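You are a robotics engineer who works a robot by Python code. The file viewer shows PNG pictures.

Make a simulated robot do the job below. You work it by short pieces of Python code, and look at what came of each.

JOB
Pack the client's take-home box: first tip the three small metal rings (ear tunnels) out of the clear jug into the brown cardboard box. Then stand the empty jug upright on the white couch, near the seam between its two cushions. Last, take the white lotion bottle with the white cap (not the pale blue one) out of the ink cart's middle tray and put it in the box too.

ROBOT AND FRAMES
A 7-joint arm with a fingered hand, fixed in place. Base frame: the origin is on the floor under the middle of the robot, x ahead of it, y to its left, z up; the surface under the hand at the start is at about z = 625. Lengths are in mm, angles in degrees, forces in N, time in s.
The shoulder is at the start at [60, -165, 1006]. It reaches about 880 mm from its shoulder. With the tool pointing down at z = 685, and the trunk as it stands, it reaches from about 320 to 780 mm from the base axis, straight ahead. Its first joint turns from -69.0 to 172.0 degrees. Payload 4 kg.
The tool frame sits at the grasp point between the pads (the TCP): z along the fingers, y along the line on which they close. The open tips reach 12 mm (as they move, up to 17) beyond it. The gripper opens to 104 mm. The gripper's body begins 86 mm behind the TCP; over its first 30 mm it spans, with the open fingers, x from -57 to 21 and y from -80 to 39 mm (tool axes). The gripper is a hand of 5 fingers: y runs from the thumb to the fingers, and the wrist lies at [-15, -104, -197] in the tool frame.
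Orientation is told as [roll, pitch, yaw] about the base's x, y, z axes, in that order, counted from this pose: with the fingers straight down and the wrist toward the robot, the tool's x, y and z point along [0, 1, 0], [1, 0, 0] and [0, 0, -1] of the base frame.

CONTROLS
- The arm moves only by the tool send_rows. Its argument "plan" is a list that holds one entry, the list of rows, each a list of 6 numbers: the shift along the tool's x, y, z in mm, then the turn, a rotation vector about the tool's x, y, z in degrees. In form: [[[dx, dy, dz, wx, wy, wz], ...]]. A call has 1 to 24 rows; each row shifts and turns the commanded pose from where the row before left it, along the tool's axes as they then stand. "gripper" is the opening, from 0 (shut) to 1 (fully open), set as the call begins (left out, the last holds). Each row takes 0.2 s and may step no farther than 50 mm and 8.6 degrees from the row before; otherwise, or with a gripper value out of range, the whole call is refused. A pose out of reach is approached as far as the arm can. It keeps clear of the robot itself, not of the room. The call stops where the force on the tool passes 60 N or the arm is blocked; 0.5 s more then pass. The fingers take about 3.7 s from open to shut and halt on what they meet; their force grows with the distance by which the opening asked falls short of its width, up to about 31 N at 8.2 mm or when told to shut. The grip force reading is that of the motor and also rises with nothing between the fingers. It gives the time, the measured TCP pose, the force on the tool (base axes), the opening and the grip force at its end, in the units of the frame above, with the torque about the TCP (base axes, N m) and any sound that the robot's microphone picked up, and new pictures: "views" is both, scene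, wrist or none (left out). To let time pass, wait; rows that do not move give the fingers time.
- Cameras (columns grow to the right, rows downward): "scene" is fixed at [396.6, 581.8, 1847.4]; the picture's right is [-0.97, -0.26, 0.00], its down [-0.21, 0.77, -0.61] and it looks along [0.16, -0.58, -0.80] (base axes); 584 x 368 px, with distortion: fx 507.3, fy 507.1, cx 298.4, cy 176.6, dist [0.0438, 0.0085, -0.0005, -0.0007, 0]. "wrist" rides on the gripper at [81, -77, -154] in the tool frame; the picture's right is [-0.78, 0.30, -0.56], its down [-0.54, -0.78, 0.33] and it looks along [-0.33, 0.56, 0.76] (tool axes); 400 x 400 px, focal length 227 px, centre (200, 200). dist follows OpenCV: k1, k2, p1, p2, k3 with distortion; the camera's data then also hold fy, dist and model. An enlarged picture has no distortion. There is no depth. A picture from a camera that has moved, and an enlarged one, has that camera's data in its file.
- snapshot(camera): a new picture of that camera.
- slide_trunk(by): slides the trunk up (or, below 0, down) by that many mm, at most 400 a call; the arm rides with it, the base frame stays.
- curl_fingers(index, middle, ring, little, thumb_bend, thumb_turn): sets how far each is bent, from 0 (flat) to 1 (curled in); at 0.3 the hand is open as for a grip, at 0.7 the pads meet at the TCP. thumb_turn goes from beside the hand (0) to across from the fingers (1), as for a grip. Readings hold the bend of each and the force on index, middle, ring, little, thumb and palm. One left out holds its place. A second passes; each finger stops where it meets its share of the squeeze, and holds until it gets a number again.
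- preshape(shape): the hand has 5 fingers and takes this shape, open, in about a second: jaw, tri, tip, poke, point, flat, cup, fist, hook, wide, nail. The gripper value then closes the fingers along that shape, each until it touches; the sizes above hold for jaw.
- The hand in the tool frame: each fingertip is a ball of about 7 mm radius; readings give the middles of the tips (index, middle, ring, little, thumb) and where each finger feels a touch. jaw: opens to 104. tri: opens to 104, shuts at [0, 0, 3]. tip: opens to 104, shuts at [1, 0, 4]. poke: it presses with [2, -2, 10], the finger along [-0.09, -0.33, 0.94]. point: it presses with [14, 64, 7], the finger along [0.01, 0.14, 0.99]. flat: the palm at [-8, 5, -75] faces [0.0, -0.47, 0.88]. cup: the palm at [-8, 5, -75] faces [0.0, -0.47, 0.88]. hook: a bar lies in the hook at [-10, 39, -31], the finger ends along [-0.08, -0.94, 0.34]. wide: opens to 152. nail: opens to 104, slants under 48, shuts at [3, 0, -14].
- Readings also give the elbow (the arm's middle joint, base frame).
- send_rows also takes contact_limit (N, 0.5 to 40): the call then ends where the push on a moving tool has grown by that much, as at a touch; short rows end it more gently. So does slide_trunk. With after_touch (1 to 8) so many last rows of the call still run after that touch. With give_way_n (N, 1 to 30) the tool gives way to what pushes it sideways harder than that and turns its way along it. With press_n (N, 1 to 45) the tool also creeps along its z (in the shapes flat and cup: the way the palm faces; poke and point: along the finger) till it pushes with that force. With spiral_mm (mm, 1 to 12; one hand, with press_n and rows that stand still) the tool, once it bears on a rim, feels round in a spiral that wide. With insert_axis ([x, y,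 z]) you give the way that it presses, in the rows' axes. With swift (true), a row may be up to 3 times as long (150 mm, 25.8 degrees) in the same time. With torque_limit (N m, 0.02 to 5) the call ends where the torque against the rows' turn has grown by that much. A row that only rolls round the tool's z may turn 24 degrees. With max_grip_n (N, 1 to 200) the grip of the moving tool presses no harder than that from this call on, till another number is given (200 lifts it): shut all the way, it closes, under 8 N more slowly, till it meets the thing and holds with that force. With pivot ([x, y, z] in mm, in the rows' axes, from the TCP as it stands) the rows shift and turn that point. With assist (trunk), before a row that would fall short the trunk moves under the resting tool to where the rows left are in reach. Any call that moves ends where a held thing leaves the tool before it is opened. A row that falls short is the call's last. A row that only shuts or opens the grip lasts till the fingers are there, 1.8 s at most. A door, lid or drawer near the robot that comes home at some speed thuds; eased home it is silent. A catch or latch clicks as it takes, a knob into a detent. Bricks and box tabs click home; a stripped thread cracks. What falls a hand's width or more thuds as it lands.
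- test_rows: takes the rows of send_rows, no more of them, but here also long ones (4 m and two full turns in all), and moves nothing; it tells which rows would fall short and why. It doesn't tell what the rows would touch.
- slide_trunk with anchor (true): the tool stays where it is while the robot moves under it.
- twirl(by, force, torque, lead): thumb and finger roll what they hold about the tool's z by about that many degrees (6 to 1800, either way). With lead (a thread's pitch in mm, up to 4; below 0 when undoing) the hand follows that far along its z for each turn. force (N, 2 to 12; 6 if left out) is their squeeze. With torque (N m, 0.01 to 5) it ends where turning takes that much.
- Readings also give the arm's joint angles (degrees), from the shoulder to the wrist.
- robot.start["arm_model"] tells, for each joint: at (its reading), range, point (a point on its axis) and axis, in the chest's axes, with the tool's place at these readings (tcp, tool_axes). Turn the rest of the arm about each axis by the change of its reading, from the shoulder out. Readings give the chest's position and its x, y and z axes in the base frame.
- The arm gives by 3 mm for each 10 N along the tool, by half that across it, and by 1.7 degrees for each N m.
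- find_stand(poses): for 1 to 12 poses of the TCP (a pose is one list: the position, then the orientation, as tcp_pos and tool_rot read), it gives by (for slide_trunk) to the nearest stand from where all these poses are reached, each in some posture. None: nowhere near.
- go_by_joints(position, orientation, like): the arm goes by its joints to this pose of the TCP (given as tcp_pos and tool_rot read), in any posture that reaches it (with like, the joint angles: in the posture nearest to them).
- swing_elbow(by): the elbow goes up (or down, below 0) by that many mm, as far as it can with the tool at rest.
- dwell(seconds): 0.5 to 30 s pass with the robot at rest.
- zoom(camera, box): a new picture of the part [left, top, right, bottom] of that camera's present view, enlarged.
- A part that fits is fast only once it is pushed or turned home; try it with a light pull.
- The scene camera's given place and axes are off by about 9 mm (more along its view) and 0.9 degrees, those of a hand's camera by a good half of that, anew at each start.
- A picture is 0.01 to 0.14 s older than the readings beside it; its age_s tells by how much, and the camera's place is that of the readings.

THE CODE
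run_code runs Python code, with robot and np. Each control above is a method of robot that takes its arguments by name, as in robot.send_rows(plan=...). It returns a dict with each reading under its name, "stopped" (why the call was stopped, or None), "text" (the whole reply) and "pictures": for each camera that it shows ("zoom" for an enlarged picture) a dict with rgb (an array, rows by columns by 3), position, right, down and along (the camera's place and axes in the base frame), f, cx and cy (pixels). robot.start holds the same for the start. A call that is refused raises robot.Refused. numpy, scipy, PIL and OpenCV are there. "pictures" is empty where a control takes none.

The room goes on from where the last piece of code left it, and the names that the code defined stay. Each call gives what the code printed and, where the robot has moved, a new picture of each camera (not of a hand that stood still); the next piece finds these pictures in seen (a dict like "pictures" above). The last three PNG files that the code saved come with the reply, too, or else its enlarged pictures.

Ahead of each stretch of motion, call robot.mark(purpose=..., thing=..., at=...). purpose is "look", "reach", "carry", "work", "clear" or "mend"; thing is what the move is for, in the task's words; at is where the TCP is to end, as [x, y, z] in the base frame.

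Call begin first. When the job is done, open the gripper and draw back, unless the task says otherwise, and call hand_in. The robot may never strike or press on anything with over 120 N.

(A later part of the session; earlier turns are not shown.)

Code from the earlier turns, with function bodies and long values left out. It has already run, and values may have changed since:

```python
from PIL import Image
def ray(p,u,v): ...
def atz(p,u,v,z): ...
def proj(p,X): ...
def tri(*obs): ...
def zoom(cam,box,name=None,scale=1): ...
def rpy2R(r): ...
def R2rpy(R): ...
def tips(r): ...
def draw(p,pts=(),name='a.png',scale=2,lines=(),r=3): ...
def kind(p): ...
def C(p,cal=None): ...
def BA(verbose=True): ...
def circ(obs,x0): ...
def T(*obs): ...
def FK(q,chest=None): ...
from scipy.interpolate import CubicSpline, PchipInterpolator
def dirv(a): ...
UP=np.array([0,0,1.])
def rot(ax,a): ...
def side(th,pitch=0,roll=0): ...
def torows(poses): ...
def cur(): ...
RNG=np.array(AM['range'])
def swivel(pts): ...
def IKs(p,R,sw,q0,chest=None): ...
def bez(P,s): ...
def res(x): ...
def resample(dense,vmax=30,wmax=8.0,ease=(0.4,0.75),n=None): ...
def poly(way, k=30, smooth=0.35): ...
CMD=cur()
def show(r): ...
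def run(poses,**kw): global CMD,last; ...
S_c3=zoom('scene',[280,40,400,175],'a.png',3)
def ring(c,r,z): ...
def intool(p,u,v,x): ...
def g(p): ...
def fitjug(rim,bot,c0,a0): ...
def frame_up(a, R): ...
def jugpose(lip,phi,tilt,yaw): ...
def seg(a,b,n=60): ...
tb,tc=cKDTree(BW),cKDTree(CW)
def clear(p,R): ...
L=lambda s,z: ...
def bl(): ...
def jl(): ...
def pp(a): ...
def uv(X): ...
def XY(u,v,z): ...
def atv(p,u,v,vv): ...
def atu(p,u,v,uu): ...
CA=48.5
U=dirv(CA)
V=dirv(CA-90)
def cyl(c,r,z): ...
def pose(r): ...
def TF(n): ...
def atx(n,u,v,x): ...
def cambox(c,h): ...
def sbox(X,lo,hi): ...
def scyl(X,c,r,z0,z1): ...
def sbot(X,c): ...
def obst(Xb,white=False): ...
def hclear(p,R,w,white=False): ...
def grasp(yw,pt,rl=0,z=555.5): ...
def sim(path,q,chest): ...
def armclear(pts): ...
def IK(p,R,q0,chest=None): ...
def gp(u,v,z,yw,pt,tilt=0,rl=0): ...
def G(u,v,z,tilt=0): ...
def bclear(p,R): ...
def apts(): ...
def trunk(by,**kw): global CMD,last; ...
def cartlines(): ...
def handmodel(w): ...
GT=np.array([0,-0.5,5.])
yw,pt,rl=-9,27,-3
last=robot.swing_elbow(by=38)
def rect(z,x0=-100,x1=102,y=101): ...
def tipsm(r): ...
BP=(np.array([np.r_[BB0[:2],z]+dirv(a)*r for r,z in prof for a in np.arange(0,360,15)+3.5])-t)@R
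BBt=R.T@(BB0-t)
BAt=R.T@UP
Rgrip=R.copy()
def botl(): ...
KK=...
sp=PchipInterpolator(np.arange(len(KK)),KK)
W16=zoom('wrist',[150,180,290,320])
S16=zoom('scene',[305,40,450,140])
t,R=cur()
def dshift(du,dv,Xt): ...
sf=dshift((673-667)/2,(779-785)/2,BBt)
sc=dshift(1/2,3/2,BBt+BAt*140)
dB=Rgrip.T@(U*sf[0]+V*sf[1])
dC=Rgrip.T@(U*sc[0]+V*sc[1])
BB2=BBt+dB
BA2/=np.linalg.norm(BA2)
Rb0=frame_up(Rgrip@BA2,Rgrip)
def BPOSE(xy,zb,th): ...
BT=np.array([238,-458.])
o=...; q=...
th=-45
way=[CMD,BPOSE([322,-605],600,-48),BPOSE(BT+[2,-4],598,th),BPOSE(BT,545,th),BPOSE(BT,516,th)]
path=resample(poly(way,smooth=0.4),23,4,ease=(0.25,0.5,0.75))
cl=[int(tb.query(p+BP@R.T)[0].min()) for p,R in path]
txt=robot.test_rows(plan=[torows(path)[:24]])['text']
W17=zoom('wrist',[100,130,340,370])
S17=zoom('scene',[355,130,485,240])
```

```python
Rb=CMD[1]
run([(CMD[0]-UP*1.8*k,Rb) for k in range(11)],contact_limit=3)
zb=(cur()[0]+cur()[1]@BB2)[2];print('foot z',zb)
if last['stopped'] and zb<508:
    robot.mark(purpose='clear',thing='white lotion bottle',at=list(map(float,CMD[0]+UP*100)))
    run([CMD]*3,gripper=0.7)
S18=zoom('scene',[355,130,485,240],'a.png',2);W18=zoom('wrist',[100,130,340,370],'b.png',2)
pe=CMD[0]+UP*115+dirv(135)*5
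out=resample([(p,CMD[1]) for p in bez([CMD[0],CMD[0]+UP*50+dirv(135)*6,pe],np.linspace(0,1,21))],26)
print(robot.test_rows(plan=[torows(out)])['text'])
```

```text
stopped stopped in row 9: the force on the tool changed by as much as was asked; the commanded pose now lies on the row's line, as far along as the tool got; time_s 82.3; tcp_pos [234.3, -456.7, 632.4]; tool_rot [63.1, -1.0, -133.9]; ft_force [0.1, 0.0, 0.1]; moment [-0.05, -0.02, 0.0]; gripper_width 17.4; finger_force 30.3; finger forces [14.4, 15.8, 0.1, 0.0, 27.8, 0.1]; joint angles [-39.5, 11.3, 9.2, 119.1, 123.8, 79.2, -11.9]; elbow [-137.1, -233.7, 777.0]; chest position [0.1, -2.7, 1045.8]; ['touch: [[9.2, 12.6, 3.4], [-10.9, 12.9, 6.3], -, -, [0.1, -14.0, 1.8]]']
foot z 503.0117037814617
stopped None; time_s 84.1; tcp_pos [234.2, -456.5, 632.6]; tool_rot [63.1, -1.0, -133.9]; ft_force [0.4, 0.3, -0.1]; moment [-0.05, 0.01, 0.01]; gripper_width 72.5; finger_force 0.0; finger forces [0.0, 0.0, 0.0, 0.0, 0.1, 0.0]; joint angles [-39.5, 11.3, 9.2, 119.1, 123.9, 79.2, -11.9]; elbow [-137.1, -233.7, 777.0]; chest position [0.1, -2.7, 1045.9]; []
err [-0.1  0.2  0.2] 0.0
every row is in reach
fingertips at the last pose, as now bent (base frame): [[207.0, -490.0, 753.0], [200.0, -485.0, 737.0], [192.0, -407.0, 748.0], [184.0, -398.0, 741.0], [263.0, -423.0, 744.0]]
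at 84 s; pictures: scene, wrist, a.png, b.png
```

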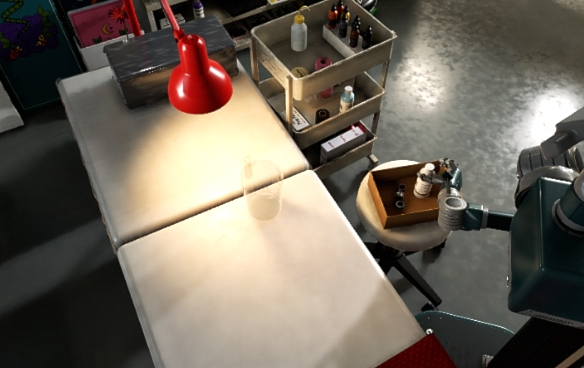

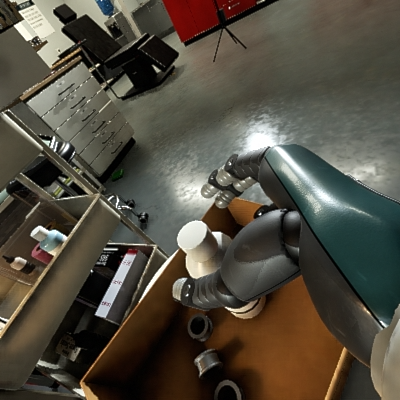

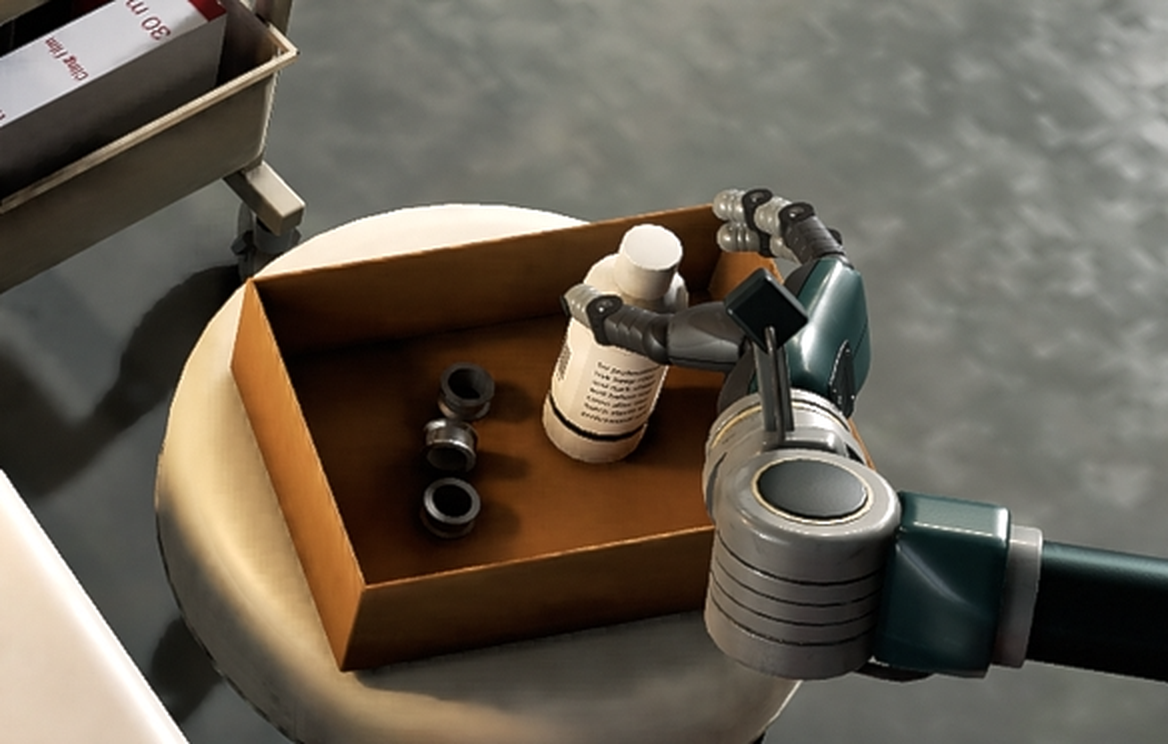

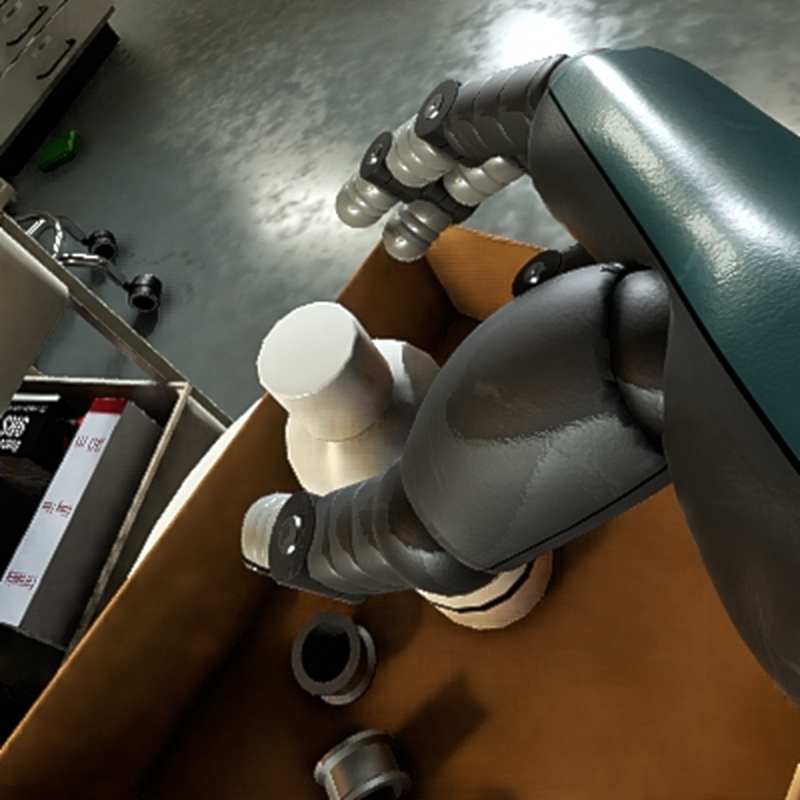

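```python
pe=CMD[0]+np.array([-15,-45,155])
out=resample([(p,CMD[1]) for p in bez([CMD[0],CMD[0]+UP*60+dirv(135)*8,CMD[0]+[-8,-12,115],pe],np.linspace(0,1,31))],28)
txt=robot.test_rows(plan=[torows(out)])['text'];print(txt)
if txt.startswith('every'):
    robot.mark(purpose='clear',thing='white lotion bottle',at=list(map(float,pe)))
    run(out,gripper=1.0)
else:
    robot.mark(purpose='clear',thing='white lotion bottle',at=list(map(float,CMD[0]+UP*150)))
    trunk(150)
S19=zoom('scene',[355,130,485,240]);draw(C(S19),(),'a.png',2,lines=bl()[:1])
S20=zoom('scene',[220,145,310,240],'b.png',2)
S21=zoom('scene',[280,40,400,175])
Image.fromarray(np.vstack([S_c3['rgb'],S21['rgb']])).resize((1168,1488),Image.LANCZOS).save('c.png')
```

```text
every row is in reach
fingertips at the last pose, as now bent (base frame): [[196.0, -538.0, 793.0], [189.0, -534.0, 777.0], [181.0, -455.0, 788.0], [173.0, -447.0, 781.0], [252.0, -472.0, 784.0]]
stopped None; time_s 86.2; tcp_pos [218.6, -502.4, 785.0]; tool_rot [63.1, -0.9, -133.9]; ft_force [0.2, 0.4, 0.0]; moment [-0.01, 0.02, 0.0]; gripper_width 102.1; finger_force 0.1; finger forces [0.0, 0.1, 0.1, 0.0, 0.1, 0.0]; joint angles [-46.3, 19.4, 27.5, 142.8, 144.3, 88.6, -30.3]; elbow [-159.0, -283.5, 816.6]; chest position [-0.1, -3.1, 1045.9]; []
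err [-0.7 -0.7 -2.4] 0.1
at 86 s; pictures: scene, wrist, a.png, b.png, c.png
```

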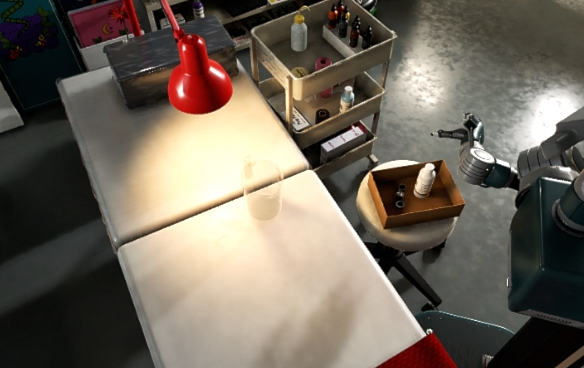

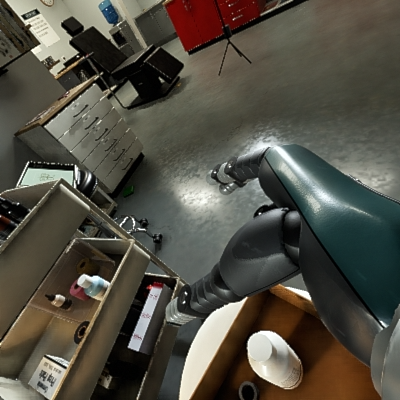

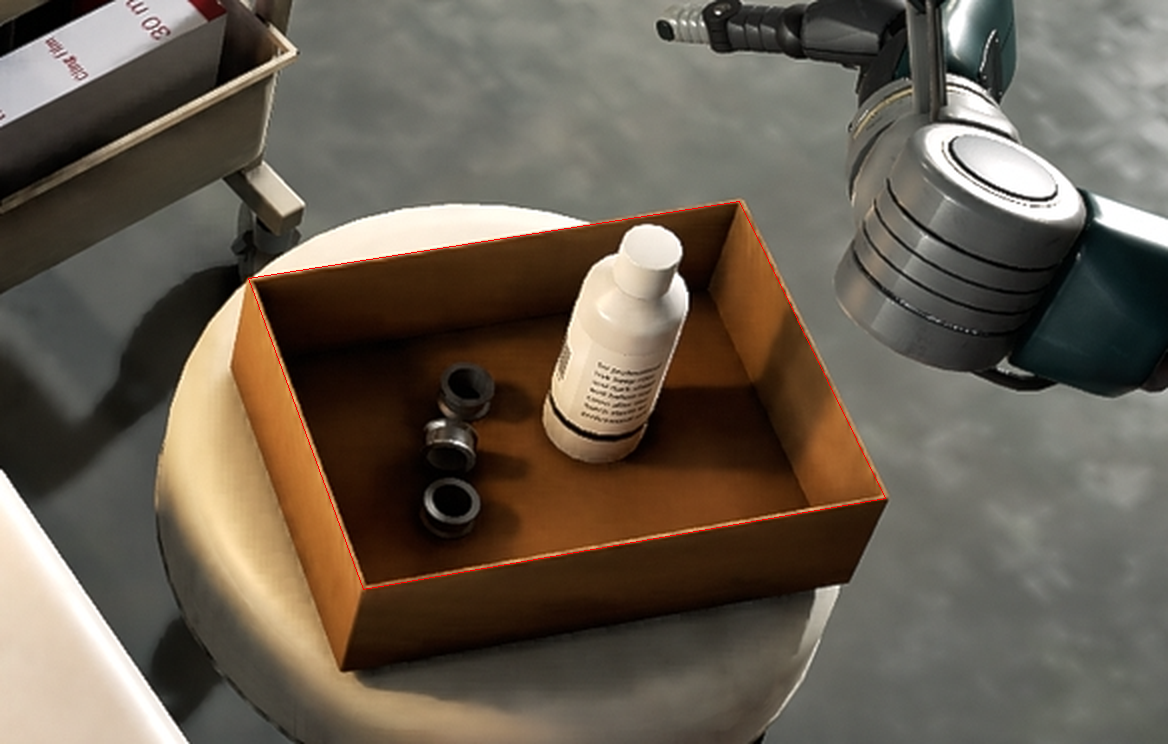

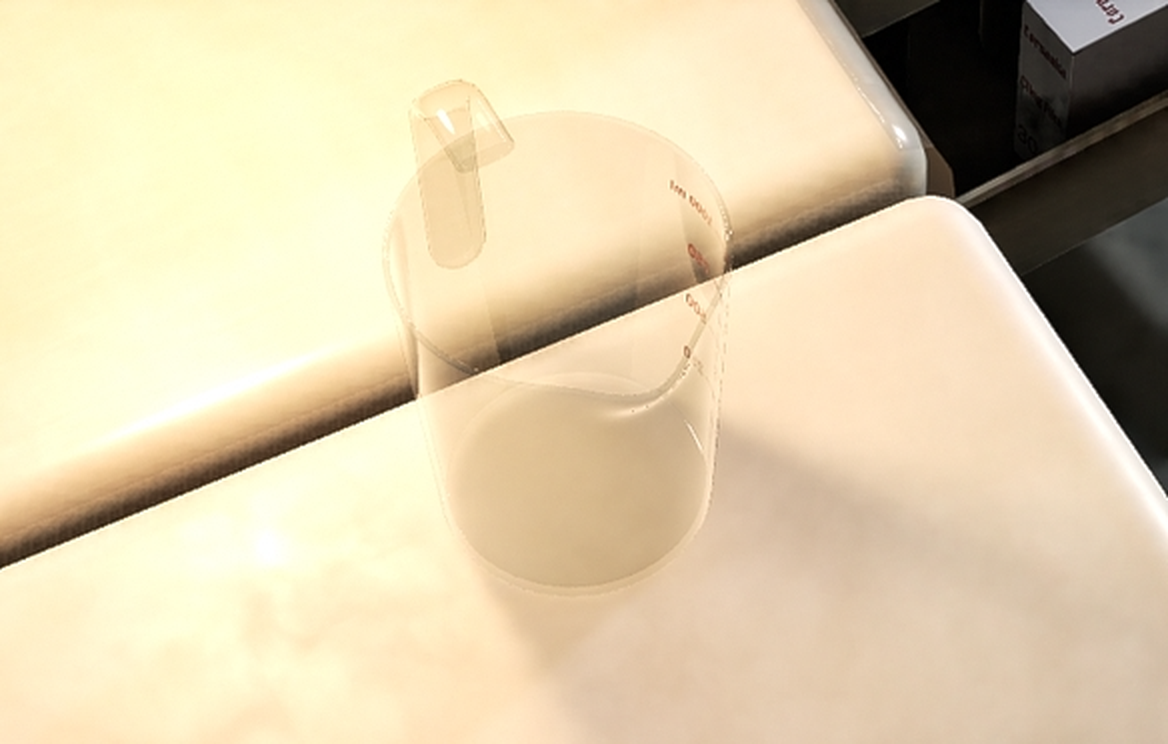

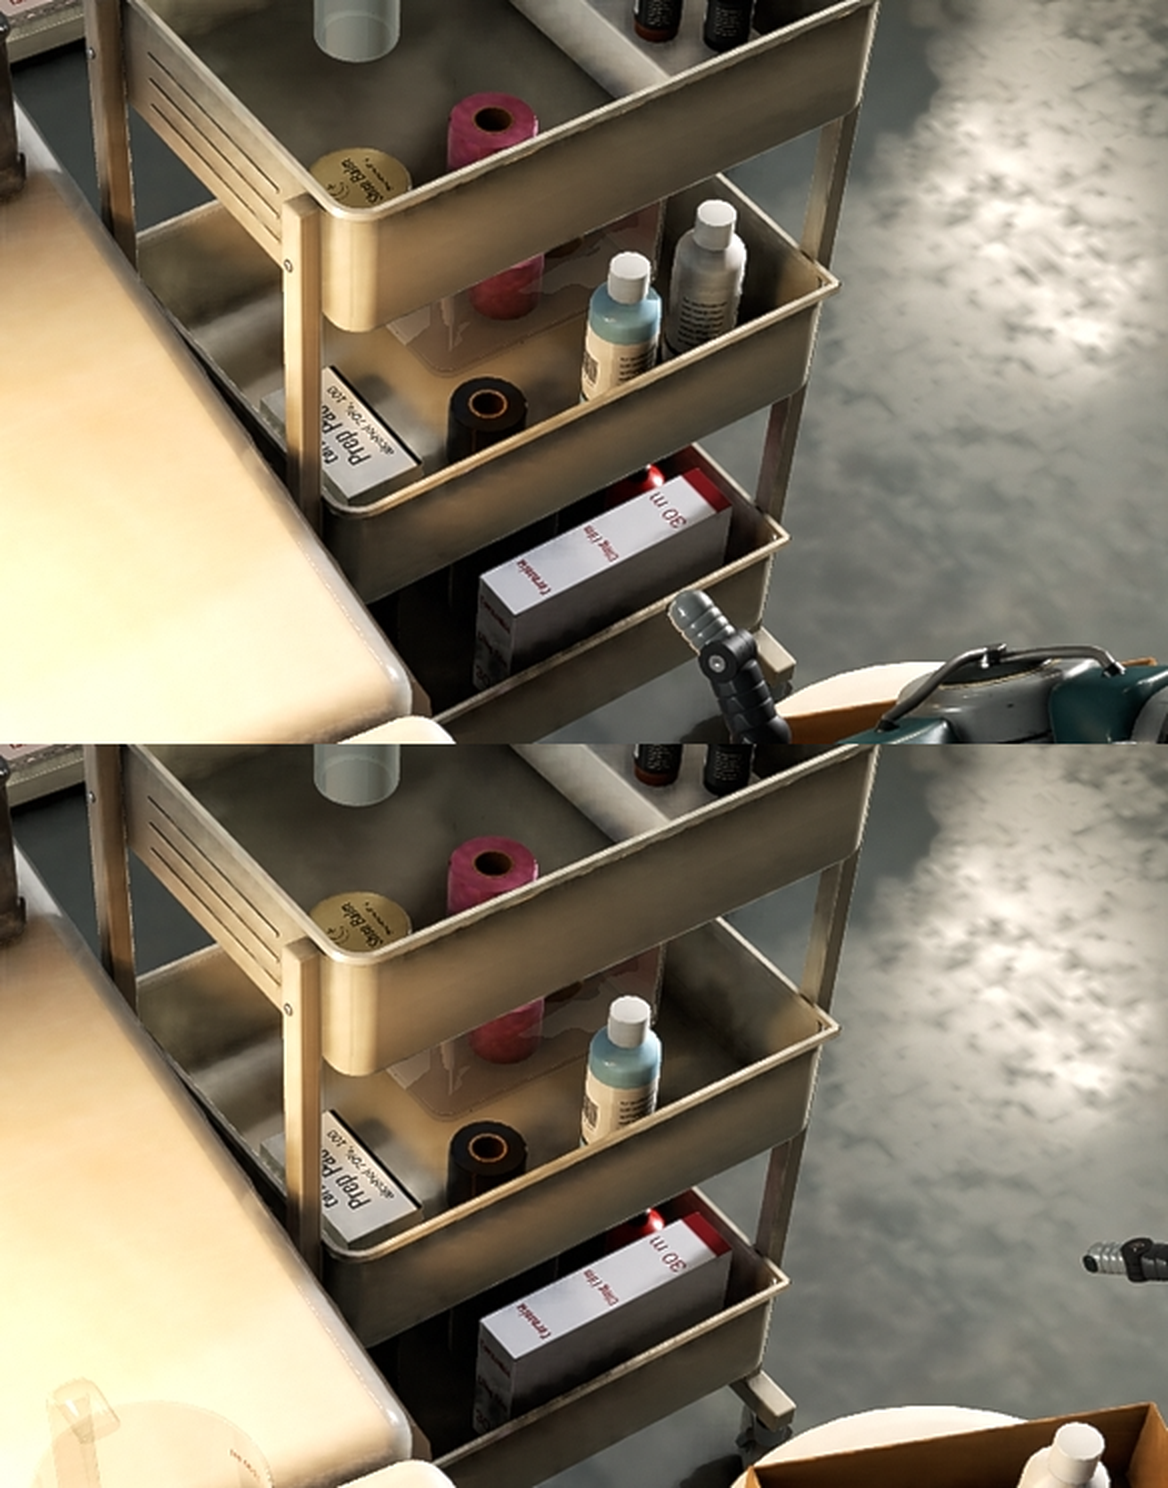

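Request:
hand_in()

```text
Handed in.
```

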